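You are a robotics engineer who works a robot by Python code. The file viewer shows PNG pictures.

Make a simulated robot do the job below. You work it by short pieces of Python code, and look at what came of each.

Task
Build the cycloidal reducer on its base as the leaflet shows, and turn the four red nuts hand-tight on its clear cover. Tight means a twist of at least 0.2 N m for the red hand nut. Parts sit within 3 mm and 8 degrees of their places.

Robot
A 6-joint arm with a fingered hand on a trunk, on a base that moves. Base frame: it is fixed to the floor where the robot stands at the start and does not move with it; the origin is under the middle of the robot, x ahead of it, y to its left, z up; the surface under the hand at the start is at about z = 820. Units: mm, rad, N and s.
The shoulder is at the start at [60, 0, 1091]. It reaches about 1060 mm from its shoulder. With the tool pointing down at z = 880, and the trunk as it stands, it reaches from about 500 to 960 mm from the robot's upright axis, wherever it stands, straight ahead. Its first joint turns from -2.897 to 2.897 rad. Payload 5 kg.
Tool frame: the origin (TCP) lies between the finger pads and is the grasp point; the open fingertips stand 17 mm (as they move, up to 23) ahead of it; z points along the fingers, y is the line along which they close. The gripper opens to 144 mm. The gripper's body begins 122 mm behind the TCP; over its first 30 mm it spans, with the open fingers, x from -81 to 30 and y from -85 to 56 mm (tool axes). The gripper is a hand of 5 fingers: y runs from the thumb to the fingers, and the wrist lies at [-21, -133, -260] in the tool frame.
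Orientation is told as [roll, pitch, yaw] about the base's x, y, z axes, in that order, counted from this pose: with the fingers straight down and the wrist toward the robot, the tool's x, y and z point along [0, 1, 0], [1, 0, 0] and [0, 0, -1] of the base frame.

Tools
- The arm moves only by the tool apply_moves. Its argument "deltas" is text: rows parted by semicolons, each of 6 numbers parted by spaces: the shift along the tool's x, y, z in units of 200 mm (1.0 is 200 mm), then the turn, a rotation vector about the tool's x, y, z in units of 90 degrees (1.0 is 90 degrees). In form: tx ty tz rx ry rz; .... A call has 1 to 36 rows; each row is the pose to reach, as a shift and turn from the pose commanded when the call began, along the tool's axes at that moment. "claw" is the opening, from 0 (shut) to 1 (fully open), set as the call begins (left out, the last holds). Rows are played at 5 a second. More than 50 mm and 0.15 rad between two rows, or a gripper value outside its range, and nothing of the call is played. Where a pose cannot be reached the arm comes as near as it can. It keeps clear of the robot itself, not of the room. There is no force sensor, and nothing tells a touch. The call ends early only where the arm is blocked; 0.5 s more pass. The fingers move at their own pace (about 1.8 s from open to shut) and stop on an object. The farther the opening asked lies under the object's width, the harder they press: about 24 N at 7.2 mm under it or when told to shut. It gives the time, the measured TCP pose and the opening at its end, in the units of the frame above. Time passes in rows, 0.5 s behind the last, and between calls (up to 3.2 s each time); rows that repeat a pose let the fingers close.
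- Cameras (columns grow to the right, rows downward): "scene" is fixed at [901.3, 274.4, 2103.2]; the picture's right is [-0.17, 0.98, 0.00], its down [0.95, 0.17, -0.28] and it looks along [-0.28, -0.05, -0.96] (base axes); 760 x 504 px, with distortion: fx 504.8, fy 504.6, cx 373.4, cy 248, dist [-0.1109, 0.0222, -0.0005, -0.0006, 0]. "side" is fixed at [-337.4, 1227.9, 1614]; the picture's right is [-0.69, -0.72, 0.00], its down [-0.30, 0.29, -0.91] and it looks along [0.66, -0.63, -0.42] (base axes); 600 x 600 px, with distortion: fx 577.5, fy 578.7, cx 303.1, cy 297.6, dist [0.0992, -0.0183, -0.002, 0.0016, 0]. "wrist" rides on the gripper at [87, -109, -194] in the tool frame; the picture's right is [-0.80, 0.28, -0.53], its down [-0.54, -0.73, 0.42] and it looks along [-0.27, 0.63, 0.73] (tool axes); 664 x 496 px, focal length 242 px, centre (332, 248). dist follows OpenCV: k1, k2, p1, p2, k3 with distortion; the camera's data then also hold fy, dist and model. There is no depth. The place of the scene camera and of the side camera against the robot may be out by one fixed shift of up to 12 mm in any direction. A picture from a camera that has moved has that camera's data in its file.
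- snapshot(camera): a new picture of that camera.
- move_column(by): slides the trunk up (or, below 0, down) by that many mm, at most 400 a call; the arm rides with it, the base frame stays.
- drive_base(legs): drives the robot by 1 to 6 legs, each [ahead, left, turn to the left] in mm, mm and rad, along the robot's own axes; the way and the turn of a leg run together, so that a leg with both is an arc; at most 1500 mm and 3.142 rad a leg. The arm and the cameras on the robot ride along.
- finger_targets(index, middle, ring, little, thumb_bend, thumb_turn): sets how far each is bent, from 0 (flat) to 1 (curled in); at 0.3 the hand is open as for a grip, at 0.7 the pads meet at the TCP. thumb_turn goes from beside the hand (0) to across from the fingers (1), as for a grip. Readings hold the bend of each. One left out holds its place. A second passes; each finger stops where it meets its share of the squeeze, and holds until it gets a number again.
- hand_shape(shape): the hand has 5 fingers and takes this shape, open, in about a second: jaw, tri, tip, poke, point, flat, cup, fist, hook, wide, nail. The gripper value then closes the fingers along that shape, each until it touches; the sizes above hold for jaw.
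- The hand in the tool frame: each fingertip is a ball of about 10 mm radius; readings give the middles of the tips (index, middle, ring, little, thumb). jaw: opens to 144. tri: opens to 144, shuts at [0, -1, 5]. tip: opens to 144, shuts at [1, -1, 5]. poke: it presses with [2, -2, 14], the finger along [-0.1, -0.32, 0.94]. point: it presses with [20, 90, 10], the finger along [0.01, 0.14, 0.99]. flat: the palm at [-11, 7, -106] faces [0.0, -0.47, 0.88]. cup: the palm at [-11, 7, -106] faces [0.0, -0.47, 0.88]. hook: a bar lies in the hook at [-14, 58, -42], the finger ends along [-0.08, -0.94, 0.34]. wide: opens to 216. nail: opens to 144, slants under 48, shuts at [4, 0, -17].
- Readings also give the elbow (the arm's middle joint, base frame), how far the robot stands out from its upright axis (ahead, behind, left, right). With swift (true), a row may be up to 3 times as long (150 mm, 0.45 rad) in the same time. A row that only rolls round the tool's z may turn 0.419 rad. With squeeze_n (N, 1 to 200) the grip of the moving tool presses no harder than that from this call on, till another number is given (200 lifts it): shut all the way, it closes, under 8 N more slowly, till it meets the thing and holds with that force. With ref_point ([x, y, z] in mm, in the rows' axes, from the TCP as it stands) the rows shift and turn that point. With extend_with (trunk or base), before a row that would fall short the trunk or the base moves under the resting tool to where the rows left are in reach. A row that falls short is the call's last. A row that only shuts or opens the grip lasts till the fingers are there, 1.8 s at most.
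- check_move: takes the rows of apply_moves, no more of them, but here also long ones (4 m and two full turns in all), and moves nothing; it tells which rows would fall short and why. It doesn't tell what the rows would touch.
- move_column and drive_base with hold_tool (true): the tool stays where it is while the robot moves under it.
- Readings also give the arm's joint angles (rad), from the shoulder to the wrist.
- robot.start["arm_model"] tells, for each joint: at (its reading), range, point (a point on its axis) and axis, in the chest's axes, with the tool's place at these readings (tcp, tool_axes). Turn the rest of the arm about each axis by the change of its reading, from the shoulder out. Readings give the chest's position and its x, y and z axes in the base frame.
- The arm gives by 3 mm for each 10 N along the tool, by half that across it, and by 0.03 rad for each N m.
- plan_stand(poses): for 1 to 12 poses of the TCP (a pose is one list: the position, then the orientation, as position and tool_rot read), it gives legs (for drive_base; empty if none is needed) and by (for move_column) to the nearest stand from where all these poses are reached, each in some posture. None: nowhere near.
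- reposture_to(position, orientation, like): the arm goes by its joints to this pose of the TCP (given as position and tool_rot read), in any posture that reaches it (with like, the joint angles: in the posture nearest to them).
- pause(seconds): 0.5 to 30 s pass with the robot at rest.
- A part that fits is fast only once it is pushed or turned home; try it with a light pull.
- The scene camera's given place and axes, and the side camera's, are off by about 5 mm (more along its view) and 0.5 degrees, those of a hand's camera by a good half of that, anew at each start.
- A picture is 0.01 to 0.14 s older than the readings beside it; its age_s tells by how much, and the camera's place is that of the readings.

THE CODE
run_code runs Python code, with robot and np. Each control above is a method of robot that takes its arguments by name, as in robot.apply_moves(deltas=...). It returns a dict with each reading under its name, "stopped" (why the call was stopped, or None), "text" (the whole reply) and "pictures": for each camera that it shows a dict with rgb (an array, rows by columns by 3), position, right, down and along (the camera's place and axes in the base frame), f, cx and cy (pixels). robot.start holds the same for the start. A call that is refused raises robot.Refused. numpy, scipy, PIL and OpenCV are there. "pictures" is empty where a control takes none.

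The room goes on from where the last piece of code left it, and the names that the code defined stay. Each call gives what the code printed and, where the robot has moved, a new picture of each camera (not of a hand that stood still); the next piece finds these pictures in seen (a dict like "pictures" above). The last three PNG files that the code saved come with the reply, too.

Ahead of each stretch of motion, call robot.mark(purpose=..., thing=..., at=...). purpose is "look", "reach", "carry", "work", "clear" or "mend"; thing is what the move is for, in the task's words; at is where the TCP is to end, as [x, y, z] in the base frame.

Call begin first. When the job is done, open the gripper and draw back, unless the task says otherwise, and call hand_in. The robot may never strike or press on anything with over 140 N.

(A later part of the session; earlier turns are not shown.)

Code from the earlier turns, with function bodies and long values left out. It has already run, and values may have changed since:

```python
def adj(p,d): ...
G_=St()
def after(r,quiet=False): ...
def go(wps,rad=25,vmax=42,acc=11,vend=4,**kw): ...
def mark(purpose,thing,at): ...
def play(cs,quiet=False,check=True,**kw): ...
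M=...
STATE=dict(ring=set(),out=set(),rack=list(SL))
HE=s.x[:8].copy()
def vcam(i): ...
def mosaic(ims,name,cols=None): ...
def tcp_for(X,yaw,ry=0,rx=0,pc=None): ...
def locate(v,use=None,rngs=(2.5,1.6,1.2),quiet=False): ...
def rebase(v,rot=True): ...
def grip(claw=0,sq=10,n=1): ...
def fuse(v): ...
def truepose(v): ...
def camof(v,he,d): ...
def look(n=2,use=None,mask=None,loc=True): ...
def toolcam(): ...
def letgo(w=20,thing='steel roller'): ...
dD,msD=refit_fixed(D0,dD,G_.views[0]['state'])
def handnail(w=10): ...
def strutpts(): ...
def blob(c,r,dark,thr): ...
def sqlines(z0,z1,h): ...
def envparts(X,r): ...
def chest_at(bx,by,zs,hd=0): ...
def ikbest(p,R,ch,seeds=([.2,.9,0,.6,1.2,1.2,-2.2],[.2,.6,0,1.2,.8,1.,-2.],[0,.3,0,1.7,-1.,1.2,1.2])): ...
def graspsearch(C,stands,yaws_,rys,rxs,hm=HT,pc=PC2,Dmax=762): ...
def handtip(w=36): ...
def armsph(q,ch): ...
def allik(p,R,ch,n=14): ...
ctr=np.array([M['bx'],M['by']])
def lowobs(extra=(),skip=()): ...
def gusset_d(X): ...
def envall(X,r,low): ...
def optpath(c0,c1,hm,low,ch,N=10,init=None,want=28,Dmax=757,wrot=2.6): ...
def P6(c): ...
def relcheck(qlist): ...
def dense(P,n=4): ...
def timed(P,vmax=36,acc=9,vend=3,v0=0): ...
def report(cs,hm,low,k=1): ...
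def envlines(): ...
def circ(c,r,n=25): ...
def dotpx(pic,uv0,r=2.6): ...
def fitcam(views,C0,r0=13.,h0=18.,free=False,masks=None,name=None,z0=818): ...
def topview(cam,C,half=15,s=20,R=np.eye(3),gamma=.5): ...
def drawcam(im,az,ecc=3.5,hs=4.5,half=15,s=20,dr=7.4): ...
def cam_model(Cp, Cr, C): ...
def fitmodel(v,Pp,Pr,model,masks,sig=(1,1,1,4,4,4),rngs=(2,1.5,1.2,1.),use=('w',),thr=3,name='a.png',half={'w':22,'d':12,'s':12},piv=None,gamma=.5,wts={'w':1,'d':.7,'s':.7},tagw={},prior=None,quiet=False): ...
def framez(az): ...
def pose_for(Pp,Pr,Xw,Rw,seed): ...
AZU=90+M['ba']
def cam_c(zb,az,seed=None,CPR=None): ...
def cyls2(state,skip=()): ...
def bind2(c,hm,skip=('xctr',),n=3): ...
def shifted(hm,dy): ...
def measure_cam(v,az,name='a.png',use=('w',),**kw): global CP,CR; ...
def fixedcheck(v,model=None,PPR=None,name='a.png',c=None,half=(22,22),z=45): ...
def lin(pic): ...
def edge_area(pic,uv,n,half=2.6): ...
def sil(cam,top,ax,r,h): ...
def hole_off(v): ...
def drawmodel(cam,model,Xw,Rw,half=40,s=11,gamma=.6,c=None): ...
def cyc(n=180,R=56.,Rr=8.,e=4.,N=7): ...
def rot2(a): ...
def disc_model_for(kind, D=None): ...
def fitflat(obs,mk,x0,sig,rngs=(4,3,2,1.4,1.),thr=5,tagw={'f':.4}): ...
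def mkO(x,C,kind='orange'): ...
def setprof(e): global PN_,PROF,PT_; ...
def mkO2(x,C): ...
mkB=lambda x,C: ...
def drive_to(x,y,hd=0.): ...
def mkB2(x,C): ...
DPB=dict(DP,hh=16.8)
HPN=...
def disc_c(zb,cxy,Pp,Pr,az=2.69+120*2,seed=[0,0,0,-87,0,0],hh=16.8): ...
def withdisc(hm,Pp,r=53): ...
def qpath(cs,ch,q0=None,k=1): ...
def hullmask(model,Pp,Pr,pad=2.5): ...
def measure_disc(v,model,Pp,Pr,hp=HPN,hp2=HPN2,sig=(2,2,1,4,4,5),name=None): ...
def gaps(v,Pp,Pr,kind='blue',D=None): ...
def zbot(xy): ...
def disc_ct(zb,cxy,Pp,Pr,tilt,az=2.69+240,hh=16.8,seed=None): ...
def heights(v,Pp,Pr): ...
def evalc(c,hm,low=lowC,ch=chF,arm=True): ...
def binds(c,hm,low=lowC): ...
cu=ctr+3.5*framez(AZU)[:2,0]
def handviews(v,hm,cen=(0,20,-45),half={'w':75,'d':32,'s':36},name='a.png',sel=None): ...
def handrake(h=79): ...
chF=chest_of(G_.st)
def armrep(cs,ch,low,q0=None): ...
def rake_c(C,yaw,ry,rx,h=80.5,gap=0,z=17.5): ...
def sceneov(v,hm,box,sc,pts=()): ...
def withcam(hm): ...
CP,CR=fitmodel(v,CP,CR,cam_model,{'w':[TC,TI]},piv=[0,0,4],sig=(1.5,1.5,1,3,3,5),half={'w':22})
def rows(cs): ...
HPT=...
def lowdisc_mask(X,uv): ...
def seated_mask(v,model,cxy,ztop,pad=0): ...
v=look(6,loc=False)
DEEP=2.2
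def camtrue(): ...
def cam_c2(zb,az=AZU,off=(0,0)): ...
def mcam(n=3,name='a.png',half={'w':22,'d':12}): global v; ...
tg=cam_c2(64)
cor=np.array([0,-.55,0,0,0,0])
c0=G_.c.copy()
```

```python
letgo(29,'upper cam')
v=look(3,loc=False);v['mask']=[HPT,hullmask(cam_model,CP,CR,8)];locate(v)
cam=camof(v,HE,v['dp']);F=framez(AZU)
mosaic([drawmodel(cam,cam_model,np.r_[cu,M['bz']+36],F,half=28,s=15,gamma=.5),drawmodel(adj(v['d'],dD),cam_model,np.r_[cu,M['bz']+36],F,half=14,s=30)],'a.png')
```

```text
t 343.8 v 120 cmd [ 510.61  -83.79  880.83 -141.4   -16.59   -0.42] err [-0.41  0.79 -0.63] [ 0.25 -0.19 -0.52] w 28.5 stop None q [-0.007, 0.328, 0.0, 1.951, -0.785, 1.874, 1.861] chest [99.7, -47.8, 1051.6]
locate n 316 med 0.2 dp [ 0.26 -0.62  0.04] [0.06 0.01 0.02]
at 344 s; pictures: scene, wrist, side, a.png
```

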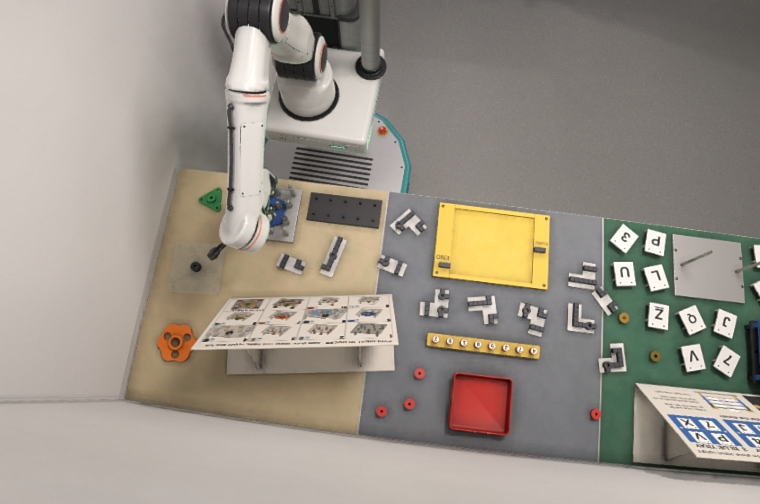

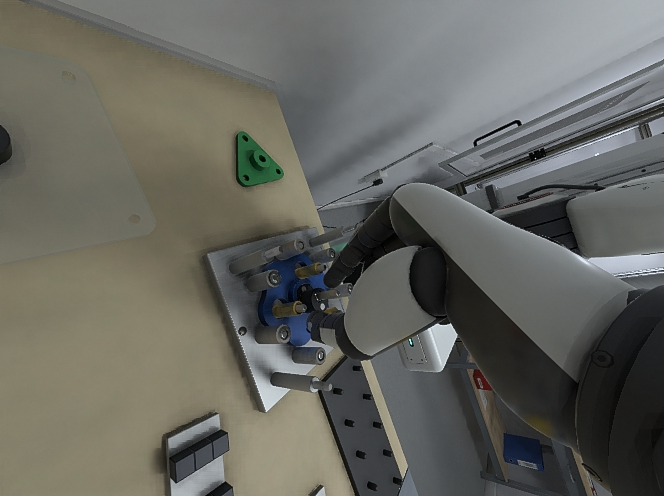

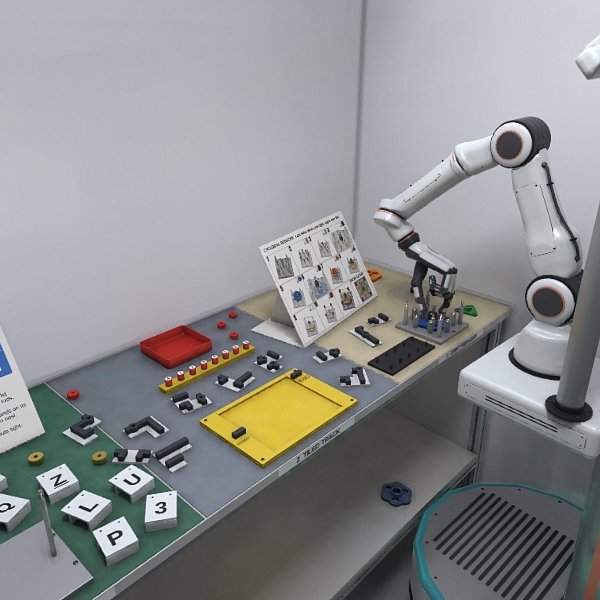

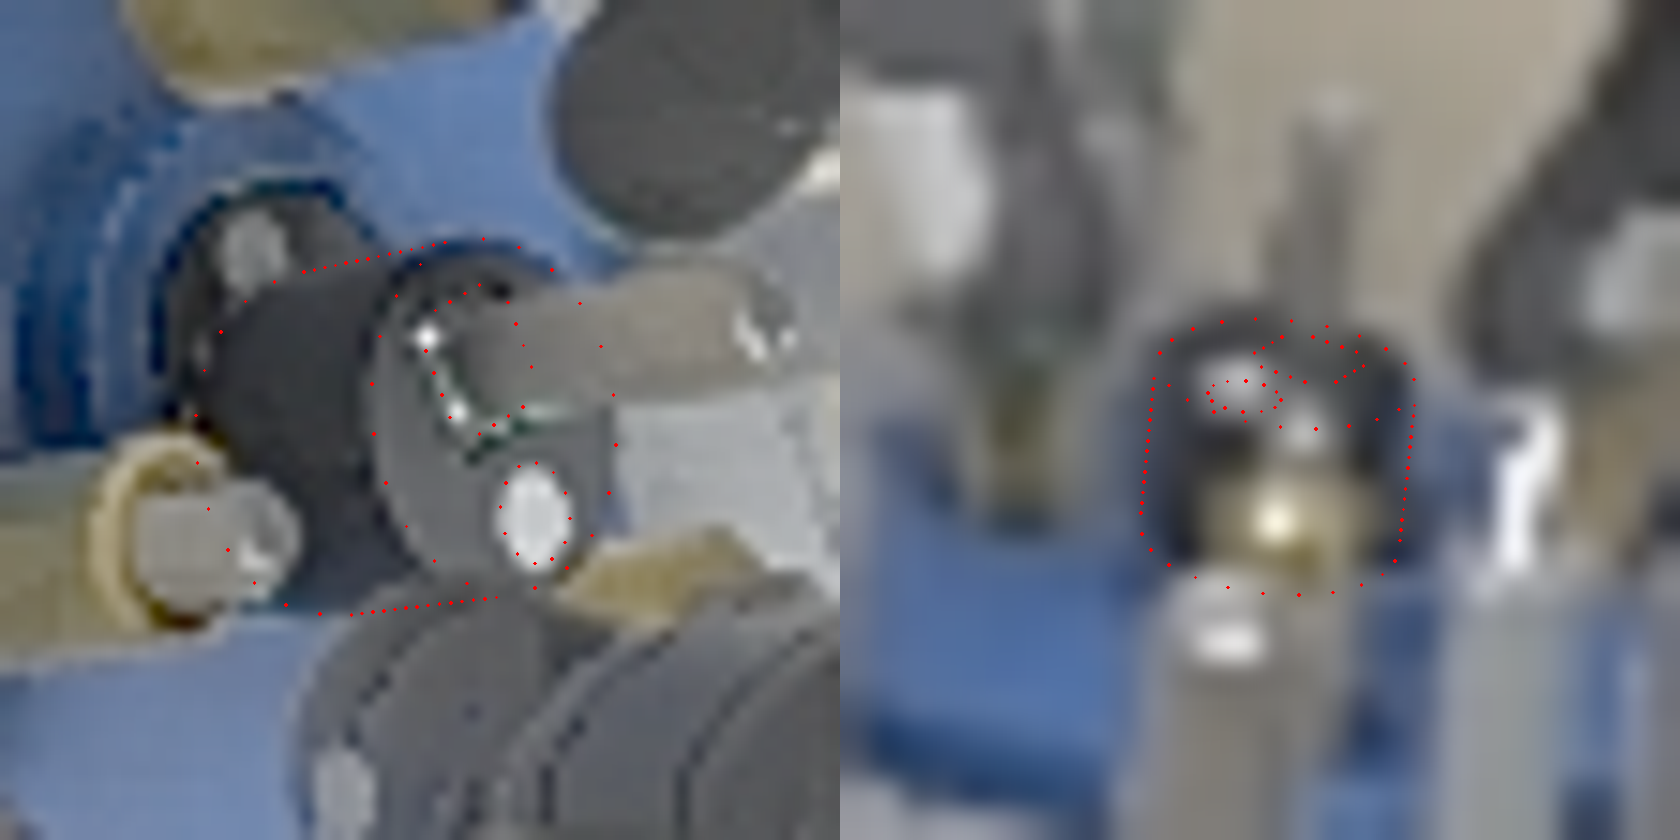

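```python
STATE['extra']['xcam2']=('cyl',cu[0],cu[1],12.2,M['bz']+18,M['bz']+36) if isinstance(STATE['extra'],dict) else None
print(STATE['extra'].keys())
DPO=dict(DPB,hh=16.7);mO=disc_model_for('orange',DPO)
def mkO(x,C): return mO(np.array([x[0],x[1],818+x[3]+16.7]),framez(x[2]),C)
obs=[(vcam(i),G_.views[i]['w'],[],1) for i in (110,111,112)]
xo=fitflat(obs,mkO,[891.9,-244.7,7.6,0],[5,5,5,2])
mosaic([drawmodel(vcam(i),mO,[xo[0],xo[1],818+xo[3]+16.7],framez(xo[2]),half=80,s=5) for i in (110,112)],'a.png')
hn=handnail(46);lowO=lowobs(skip=('c1','c2','orange'))
PpN=np.array([4.2,-1.4,-5.4])
for yaw in (-40,-35,-30,-25,-20,5,10,15,20):
    for ry in (0,-5,5):
        c=tcp_for([xo[0],xo[1],826],yaw,ry,0,np.array([2.8,-1.2,-1.4]));e,D,ea=evalc(c,hn,lowO,chF)
        py=yaw+2.69-xo[2]-120;cp=tcp_for(np.r_[cu,M['bz']+23+16.7],py,ry,0,PpN)
        print(yaw,ry,e.round(),round(D),round(ea),'place',round(py),bind2(cp,handnail(36),skip=('xctr','xcam','xcam2'),n=2))
```

```text
dict_keys(['Lr', 'Lt', 'Lb', 'Ll', 'xcam', 'xcam2'])
fit [ 890.91 -245.44    7.61   -0.52] med 0.36 [0, 238, 152]
-40 0 [-17.  95.  19.  49. 124.  11.] 630 98 place -165 [('pin0', 0.3, 13), ('outS0', 4.6, 13)]
-40 -5 [-19.  92.  26.  38. 126.  11.] 640 82 place -165 [('pin0', -0.3, 13), ('outS0', 4.4, 13)]
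-40 5 [ -2.  98.  13.  63. 121.  11.] 619 115 place -165 [('pin0', 0.8, 13), ('stud1', 4.3, 69)]
-35 0 [ -6.  91.  18.  52. 118.  11.] 627 106 place -160 [('pin0', 2.1, 13), ('outS0', 5.5, 13)]
-35 -5 [-21.  89.  26.  38. 120.  11.] 635 90 place -160 [('pin0', 1.4, 13), ('outS0', 5.2, 13)]
-35 5 [  8.  94.  11.  69. 116.  11.] 618 109 place -160 [('pin0', 2.7, 13), ('stud1', 4.5, 69)]
-30 0 [  4.  88.  18.  57. 113.  11.] 625 114 place -155 [('pin0', 4.1, 13), ('outS0', 6.7, 13)]
-30 -5 [-10.  86.  26.  41. 115.  11.] 631 98 place -155 [('pin0', 3.3, 13), ('outS0', 6.3, 13)]
-30 5 [ 18.  90.  10.  75. 112.  11.] 619 98 place -155 [('pin0', 4.8, 13), ('stud1', 5.6, 70)]
-25 0 [ 15.  85.  18.  65. 109.  11.] 624 105 place -150 [('post0', 2.6, 19), ('stud0', 2.7, 19)]
-25 -5 [  2.  83.  26.  46. 111.  11.] 629 106 place -150 [('post0', 4.4, 19), ('stud0', 4.8, 19)]
-25 5 [ 28.  87.   9.  83. 107.  11.] 621 86 place -150 [('stud0', 0.4, 20), ('post0', 0.8, 19)]
-20 0 [ 25.  83.  18.  73. 105.  11.] 625 95 place -145 [('stud0', -3.0, 19), ('post0', -1.7, 19)]
-20 -5 [ 13.  81.  27.  54. 107.  11.] 627 114 place -145 [('stud0', -1.0, 19), ('post0', -0.3, 19)]
-20 5 [ 38.  84.  10.  92. 104.  11.] 624 75 place -145 [('stud0', -5.0, 19), ('post0', -3.1, 19)]
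5 0 [ 76.  79.  19. 127.  99.  11.] 646 39 place -120 [('pin2', -3.3, 0), ('outS2', 2.9, 0)]
5 -5 [ 66.  79.  40. 111.  98.  11.] 637 60 place -120 [('pin2', -3.5, 0), ('stud0', 0.4, 20)]
5 5 [ 88.  79.  -4. 145.  99.  11.] 657 17 place -120 [('pin2', -3.2, 0), ('outS2', 2.9, 0)]
10 0 [ 86.  80.   7. 139. 100.  11.] 654 28 place -115 [('pin2', -3.4, 0), ('outS2', 2.9, 0)]
10 -5 [ 76.  81.  30. 123.  99.  11.] 642 49 place -115 [('pin2', -3.5, 0), ('outS2', 2.7, 0)]
10 5 [ 97.  80. -15. 156. 101.  11.] 666 6 place -115 [('pin2', -3.4, 0), ('outS2', 2.9, 0)]
15 0 [ 96.  82.  -4. 151. 102.  11.] 662 17 place -110 [('pin2', -3.2, 0), ('outS2', 2.9, 0)]
15 -5 [ 86.  83.  18. 136. 101.  11.] 649 38 place -110 [('pin2', -3.1, 0), ('outS2', 2.7, 0)]
15 5 [107.  81. -26. 167. 103.  11.] 676 -4 place -110 [('pin2', -3.3, 0), ('outS2', 2.9, 0)]
20 0 [104.  84. -14. 163. 105.  11.] 671 7 place -105 [('pin2', -2.4, 0), ('outS2', 2.9, 0)]
20 -5 [ 92.  85.   7. 149. 104.  11.] 656 28 place -105 [('pin2', -2.2, 0), ('outS2', 2.9, 0)]
20 5 [116.  83. -36. 178. 107.  11.] 687 -14 place -105 [('pin2', -2.7, 0), ('outS2', 2.9, 0)]
at 344 s; pictures: a.png
```

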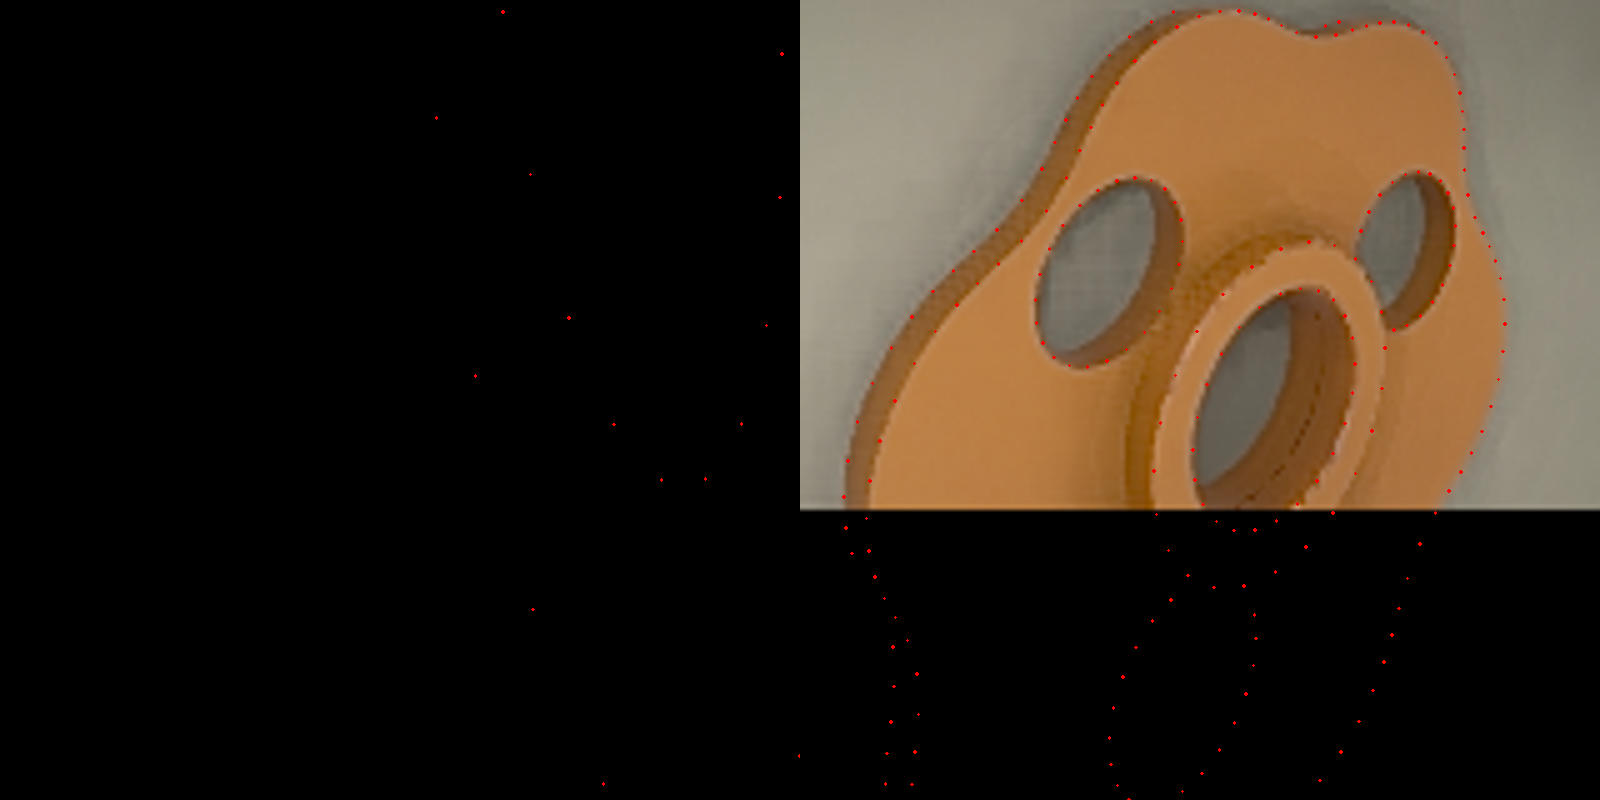

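```python
c0=G_.c.copy();mark('clear','upper cam',[525,-92,950])
r=go([c0+[0,0,42,0,0,0],[525,-92,952,-128,-10,0]],rad=20,vmax=30)
OR=np.array([890.9,-245.4]);PNG=np.array([3.2,-1.6,-1.4])
cg=tcp_for(np.r_[OR,826],-26,1.5,0,PNG);mark('reach','orange disc',cg)
r=robot.hand_shape(shape='nail');after(r,True)
lowO=lowobs(skip=('c1','c2'))
cP=cg+[0,0,32,0,0,0]
init=np.array([[640,-150,955,-70,-2,0],[730,-205,930,-42,2,0],[830,-245,890,-28,3,0],cP])
PO=optpath(init[0],cP,handnail(46),lowO,chF,N=5,init=init,want=24,Dmax=755)
PT=np.vstack([G_.c,[575,-115,957,-100,-6,0],PO,cg+[0,0,18,0,0,0],cg+[0,0,6,0,0,0]])
cs=timed(PT,vmax=38,acc=8,vend=3);print(len(cs));report(cs,handnail(46),lowobs(skip=('c1','c2','orange')));Q=armrep(cs,chF,lowO)
```

```text
t 346.2 v 121 cmd [ 525.  -92.  952. -128.  -10.    0.] err [-0.9 -0.1  0.2] [-0.08 -0.19 -0.46] w 28.6 stop None q [-0.096, 0.164, 0.0, 1.957, -0.977, 1.948, 1.742] chest [99.6, -47.7, 1051.6]
[ 640. -150.  955.  -70.   -2.    0.] [151. 330. 139. 166.  85. 141.] 455
[ 681.8 -166.5  938.6  -62.7   -1.4   -0. ] [113. 309. 125. 138.  94. 125.] 472
[ 723.7 -183.   922.2  -55.3   -0.8   -0. ] [ 86. 271. 101. 116.  99. 109.] 493
[ 765.5 -199.5  905.8  -48.    -0.3   -0. ] [ 56. 224.  78. 103.  85.  92.] 519
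[ 807.3 -216.   889.3  -40.7    0.3   -0. ] [ 42. 177.  56.  85.  56.  76.] 550
[ 849.1 -232.5  872.9  -33.3    0.9   -0. ] [ 42. 131.  35.  74.  40.  60.] 585
[ 891.  -248.9  856.5  -26.     1.5    0. ] [33. 86. 15. 78. 23. 43.] 626
23
[63, 63, 64, 62, 60, 61, 63, 69, 77, 82, 84, 90, 98, 78, 56, 44, 37, 32, 21, 14, 14, 14, 14] steps [36.49  0.12]
arm [254, 254, 255, 257, 262, 268, 275, 274, 272, 271, 269, 265, 251, 228, 205, 180, 155, 133, 114, 102, 101, 101, 101]
max dq [0.05 0.08 0.   0.1  0.16 0.13 0.22] min [-0.14  0.04  0.    1.45 -1.11  0.39  0.27] max [ 0.28  0.72  0.    2.09 -0.35  1.95  1.72]
at 347 s; pictures: scene, wrist, side
```

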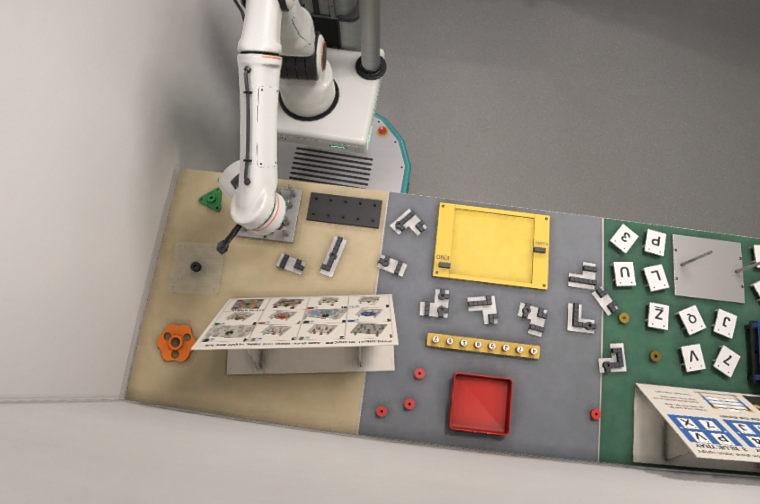

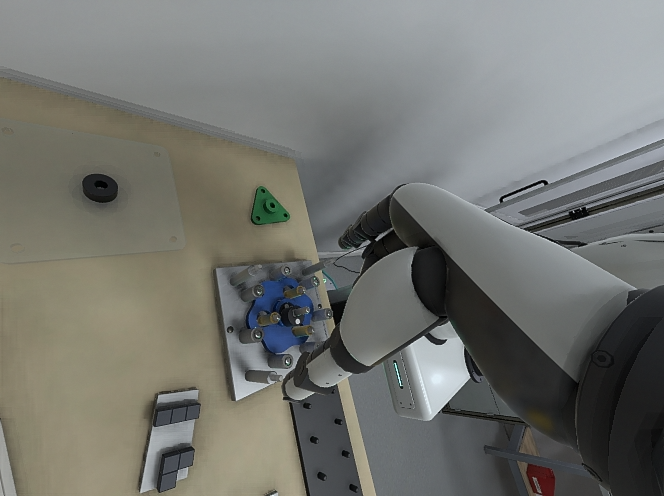

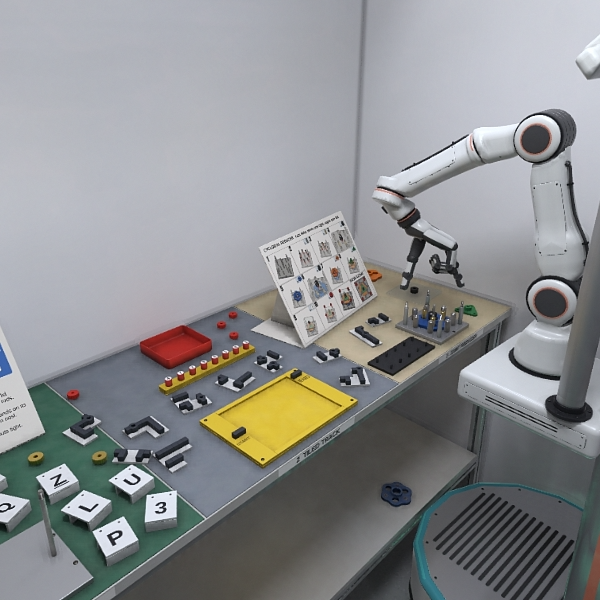

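```python
HPO=np.array([[280,400],[282,372],[330,335],[352,280],[335,245],[340,228],[385,195],[400,178],[470,193],[664,278],[664,496],[600,496],[430,335],[385,372],[330,390],[300,405]])
vG=look(3,mask=[HPO])
PT=np.vstack([G_.c,[575,-115,957,-100,-6,0],PO,cg+[0,0,20,0,0,0],cg+[0,0,13,0,0,0]])
cs=timed(PT,vmax=38,acc=8,vend=3)
r=play(cs,claw=44/144,squeeze_n=8);print(r['fingertips'][0],r['fingertips'][4])
v=look(2,loc=False);p,R=truepose(v)
HPN0=np.array([[306,340],[310,316],[320,307],[335,310],[341,335],[347,325],[352,285],[352,270],[340,279],[331,266],[340,240],[385,185],[400,172],[470,195],[664,280],[664,496],[296,496],[298,360]])
Pp=R.T@(np.r_[OR,834.4]-p);Pr=R.T@framez(7.6);print(Pp)
Pp,Pr=fitmodel(v,Pp,Pr,mO,{'w':[HPN0]},sig=(2,2,1.5,1,1,5),rngs=(2.5,1.5,1.),half={'w':60});print(Pp,p+R@Pp,p)
```

```text
locate n 321 med 0.17 dp [ 0.71 -0.37 -0.61] [0.03 0.   0.03]
t 351.7 v 122 cmd [ 890.95 -248.94  837.52  -26.      1.5    -0.  ] err [-2.35 -2.36 -0.12] [ 0.12  0.01 -0.24] w 42.3 stop None q [0.279, 0.702, 0.0, 1.466, -0.356, 0.396, 0.304] chest [100.5, -48.8, 1049.8]
[1.9, 32.3, -16.3] [2.7, -32.9, -18.0]
[ 6.12 -0.66  2.78]
fit x [ 1.   -0.04 -0.36 -0.04 -0.04  0.02] sd [0.12 0.16 0.36 0.26 0.31 0.15] n [175] cost 0.1
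[ 7.12 -0.71  2.43] [ 891.3  -244.5   834.79] [ 888.75 -251.25  837.  ]
at 352 s; pictures: scene, wrist, side, a.png
```

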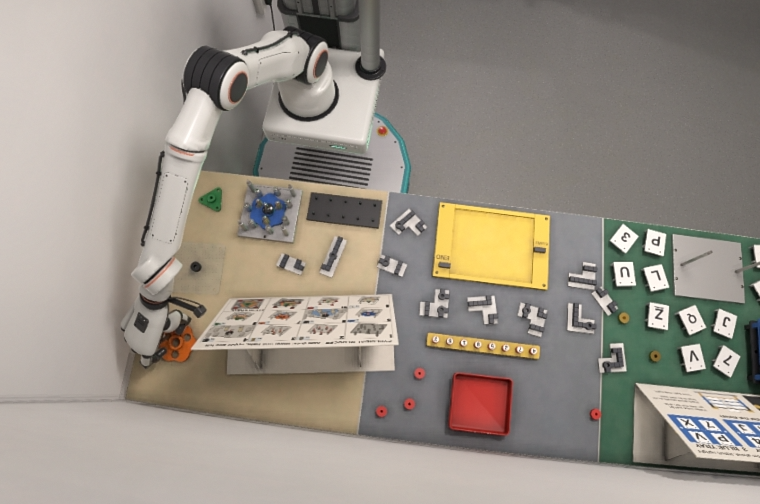

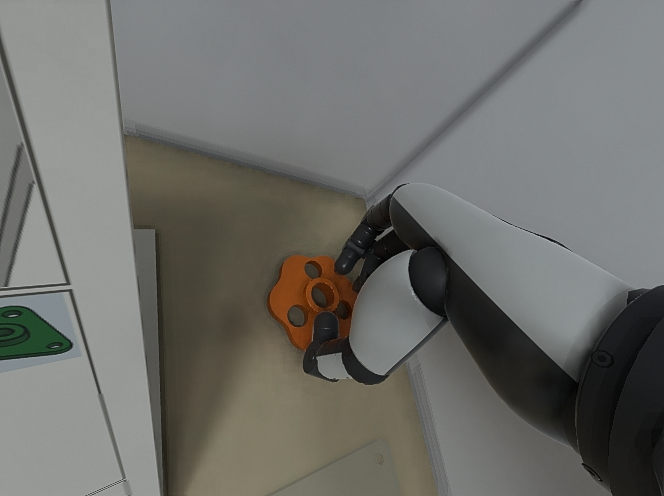

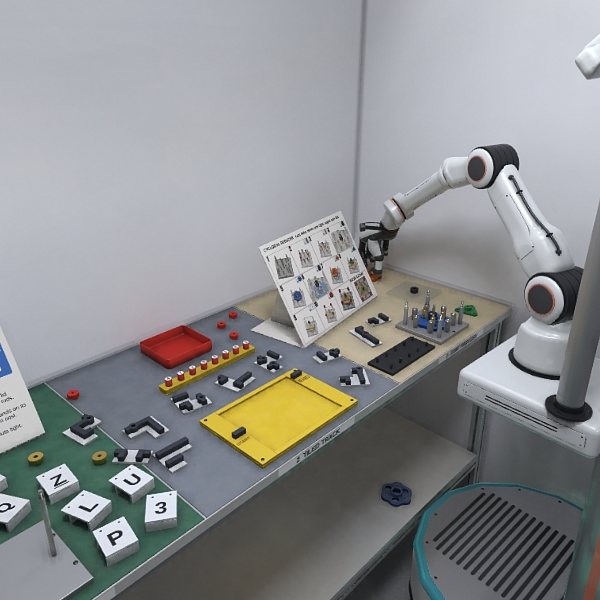

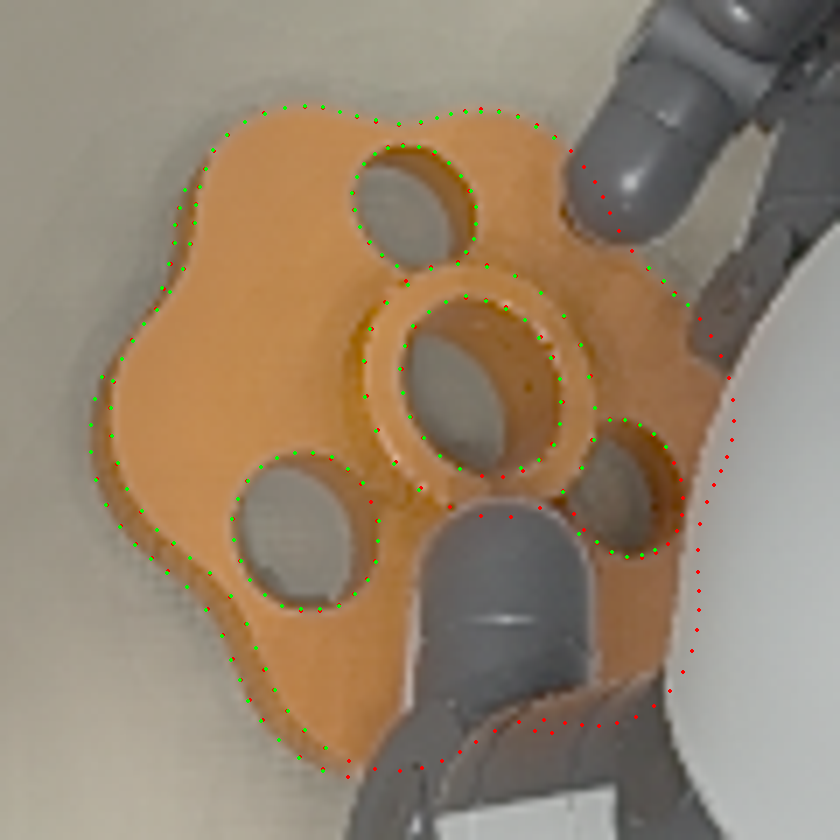

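```python
rebase(v,rot=False)
d=R@(Pp-[3.0,-1.6,-8.8]);c0=G_.c.copy();print(d)
cs=[c0+np.r_[d[:2]*min(1,2.2*t),d[2]*t,0,0,0] for t in (.15,.45,.8,1)]
print(evalc(cs[-1],handnail(44),lowobs(skip=('c1','c2','orange')),chF)[0])
r=play(cs,check=False)
r=grip(0,7,4)
v=look(2,loc=False);p,R=truepose(v)
Pp,Pr=fitmodel(v,np.array([3,-1.6,-8.5]),Pr,mO,{'w':[HPN]},sig=(2,2,2,1,1,5),rngs=(2.5,1.5,1.),half={'w':60});print(Pp,p+R@Pp,p)
```

```text
true-cmd [-2.2  -2.31 -0.51 -0.24  0.15  0.06]
[  2.76   3.59 -11.1 ]
[ 16.74  86.32  15.89  67.89 111.14  12.53]
t 352.8 v 123 cmd [ 891.51 -247.66  825.9   -26.      1.5    -0.  ] err [-1.01 -0.14 -0.3 ] [ 0.12  0.01 -0.24] w 42.3 stop None q [0.272, 0.721, 0.0, 1.463, -0.377, 0.38, 0.34] chest [100.5, -48.7, 1049.8]
t 354.6 v 123 cmd [ 891.51 -247.66  825.9   -26.      1.5    -0.  ] err [-0.11  0.86  0.8 ] [ 0.07 -0.1  -0.36] w 28.2 stop None q [0.272, 0.721, 0.0, 1.463, -0.377, 0.382, 0.34] chest [100.3, -48.7, 1049.8]
[4.2, 22.8, -16.4] [3.4, -27.5, -18.0]
fit x [-0.3  -0.63  1.04  0.28 -0.07 -0.3 ] sd [0.13 0.2  0.41 0.3  0.34 0.17] n [143] cost 0.1
[ 2.7  -2.23 -7.46] [ 890.92 -244.09  833.94] [ 891.81 -247.3   826.41]
at 355 s; pictures: scene, wrist, side, a.png
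```

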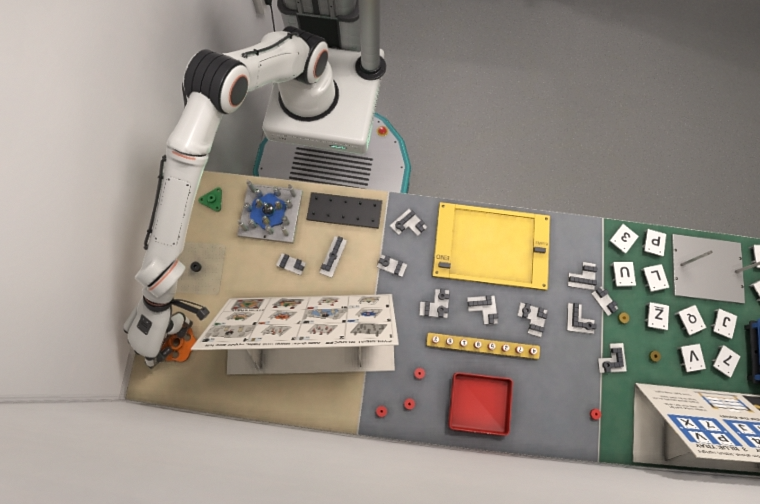

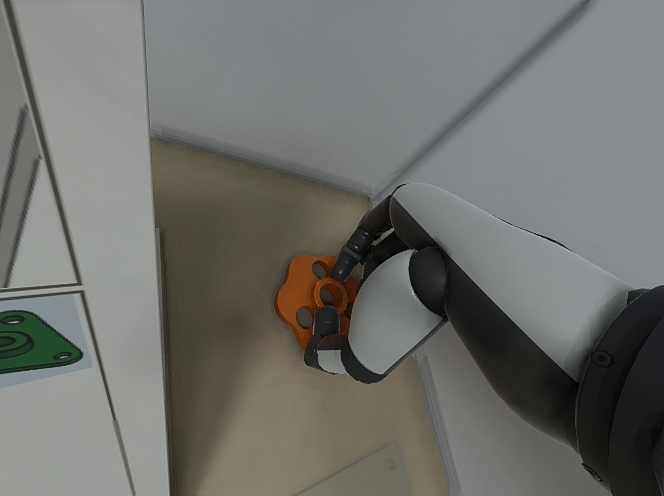

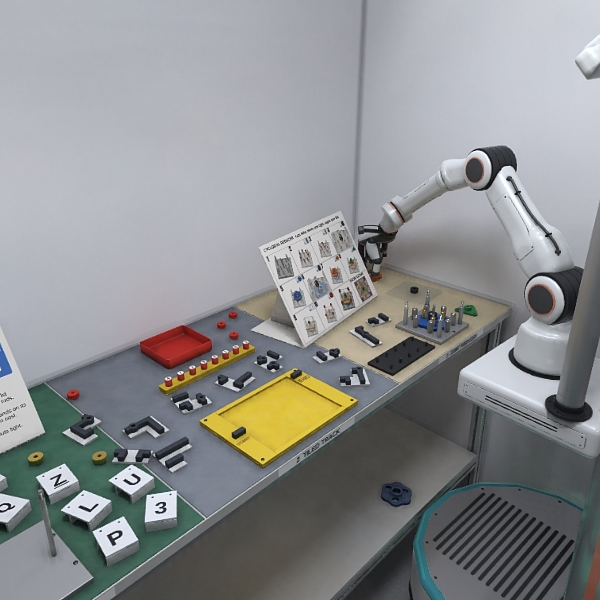

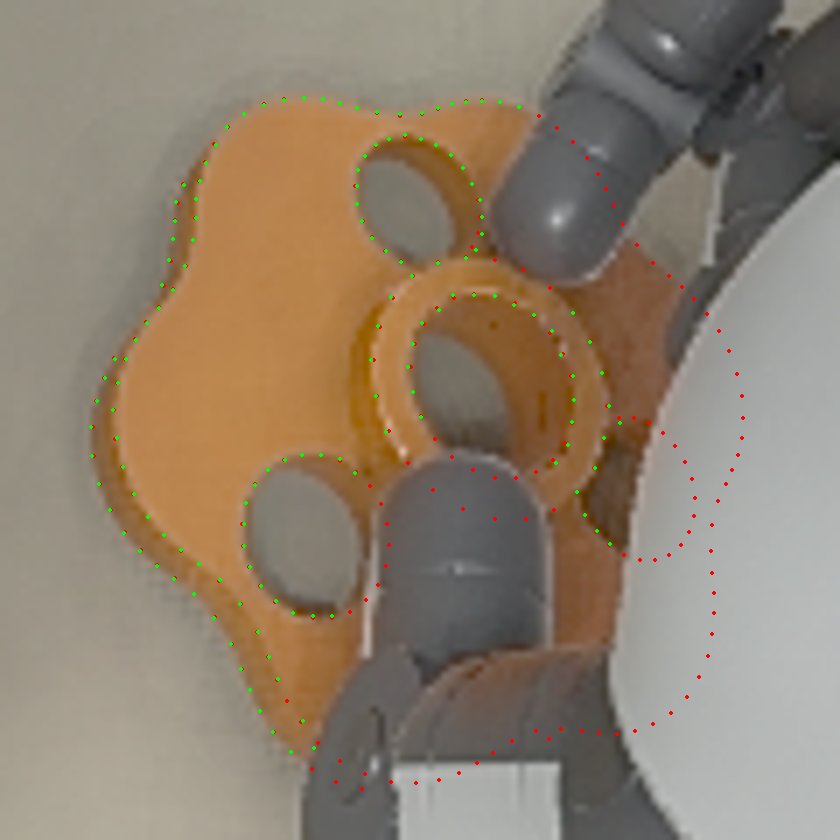

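```python
def disc_co(zb,Pp,Pr,off=(0,0),tilt=(0,0),seed=None): return disc_ct(zb,cu+off,Pp,Pr,tilt,az=2.69+240,hh=16.7,seed=[0,0,0,-151,0,0] if seed is None else seed)
mark('carry','orange disc',disc_co(24,Pp,Pr))
c0=G_.c.copy()
r=play([c0+[-dz*.15,dz*.05,dz,0,0,0] for dz in (3,8,16,26,34,38)],check=False)
v=look(2,loc=False);p,R=truepose(v);print(G_.st['fingertips'][0],G_.st['fingertips'][4])
Pp,Pr=fitmodel(v,Pp+[0,0,2],Pr,mO,{'w':[HPN]},sig=(3,3,3,6,6,5),rngs=(3,2,1.5,1.),half={'w':60});print(Pp,(R@Pr).round(3))
hov=disc_co(80,Pp,Pr);print(hov)
hmO=withdisc(handnail(30),Pp)
PT=np.vstack([G_.c,PO[4]+[0,0,8,0,0,0],PO[2]+[0,5,10,-4,0,0],[635,-145,945,-85,0,0],[560,-105,942,-123,0,0],hov+[8,-3,9,4,0,0],hov])
cs=timed(PT,vmax=34,acc=6,vend=3);print(len(cs));report(cs,hmO,lowobs(skip=('c1','c2','orange')));Q=armrep(cs,chF,lowO)
```

```text
t 356.3 v 124 cmd [ 885.81 -245.76  863.9   -26.      1.5    -0.  ] err [-0.21  0.16  0.3 ] [ 0.12  0.01 -0.36] w 26.0 stop None q [0.271, 0.653, 0.0, 1.475, -0.356, 0.442, 0.286] chest [100.5, -48.7, 1049.8]
[3.0, 22.4, -15.2] [2.4, -27.0, -17.3]
fit x [ 0.44  0.96  1.15  2.26 -0.72 -2.46] sd [0.14 0.23 0.45 0.31 0.35 0.17] n [142] cost 0.1
[ 3.14 -1.27 -4.3 ] [[ 0.98  0.18 -0.04]
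 [ 0.18 -0.98  0.01]
 [-0.04 -0.01 -1.  ]]
[ 505.47  -80.52  920.49 -153.98    2.55   -2.34]
26
[19, 23, 29, 37, 33, 20, 17, 28, 47, 67, 49, 37, 31, 30, 31, 31, 30, 29, 29, 29, 27, 25, 21, 16, 12, 11] steps [33.34  0.12]
arm [107, 115, 126, 141, 161, 186, 212, 236, 251, 262, 268, 271, 272, 269, 265, 261, 257, 254, 251, 248, 245, 242, 240, 238, 237, 237]
max dq [0.05 0.07 0.   0.08 0.13 0.13 0.17] min [-0.15  0.11  0.    1.48 -1.1   0.44  0.3 ] max [ 0.27  0.65  0.    2.04 -0.38  1.94  2.29]
at 356 s; pictures: scene, wrist, side, a.png
```

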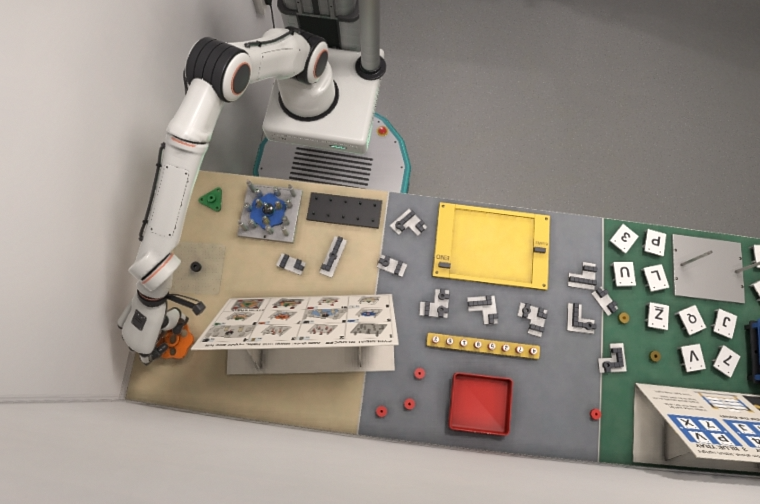

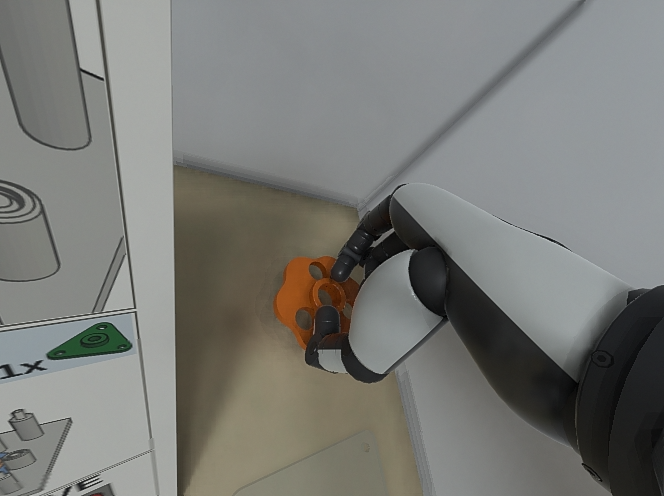

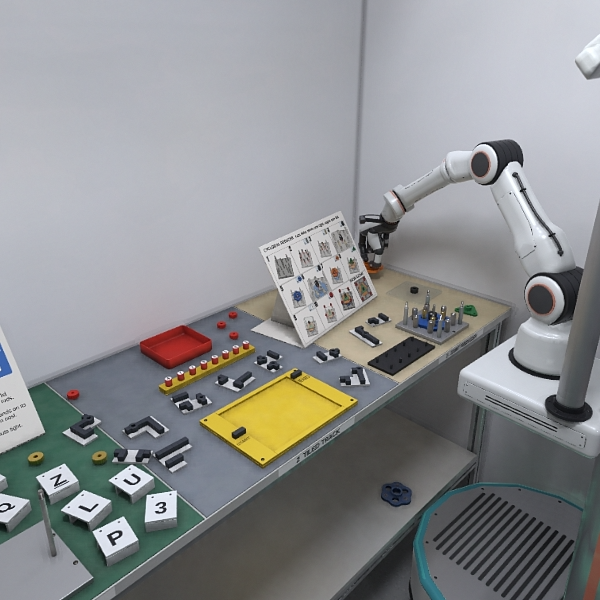

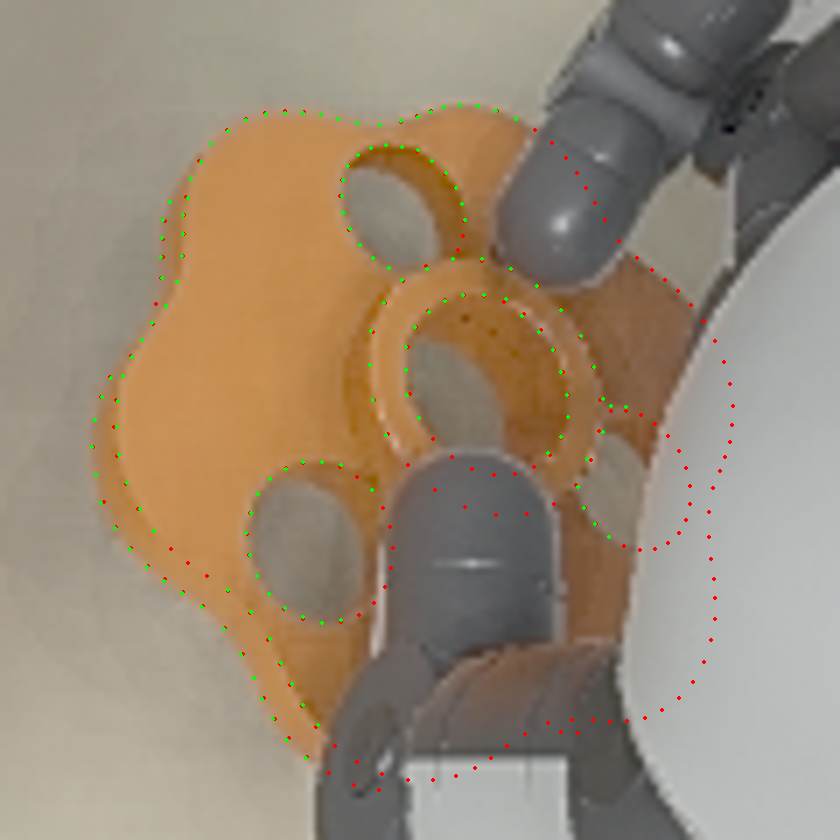

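```python
r=play(cs)
v=look(2,loc=False);print(G_.st['fingertips'][0],G_.st['fingertips'][4])
Pp,Pr=fitmodel(v,Pp,Pr,mO,{'w':[HPN]},sig=(3,3,3,6,6,5),rngs=(3,2,1.5),name=None)
Pp,Pr=measure_disc(v,mO,Pp,Pr,name='a.png');print(cu-ctr)
fixedcheck(v,mO,(Pp,Pr),name='b.png',half=(30,30),z=60)
```

```text
t 361.9 v 125 cmd [ 505.47  -80.52  920.49 -153.98    2.55   -2.34] err [-0.57  3.32 -0.19] [ 0.01 -0.11 -0.37] w 25.9 stop None q [-0.131, 0.211, 0.0, 2.0, -0.855, 1.925, 2.295] chest [100.4, -47.3, 1050.7]
[3.7, 22.3, -15.1] [2.6, -27.9, -16.7]
fit x [ 1.1  -0.88 -0.99 -0.33  0.49  1.26] sd [0.16 0.23 0.49 0.35 0.38 0.2 ] n [149] cost 0.21
fit x [-0.01 -0.02  0.    0.02  0.11 -0.06] sd [0.15 0.21 0.44 0.33 0.37 0.19] n [146] cost 0.17
locate n 294 med 0.2 dp [ 0.59 -0.74  0.53] [-0.06 -0.01  0.13]
Pp [ 4.24 -2.17 -5.29] bottom centre-ctr [2.67 5.73] zb 81.5 az -118.77 tilt [ 0.16 -0.77] true-cmd [ 1.51  3.    0.61 -0.27  0.11  0.07]
[-0.16  3.5 ]
at 362 s; pictures: scene, wrist, side, a.png, b.png
```

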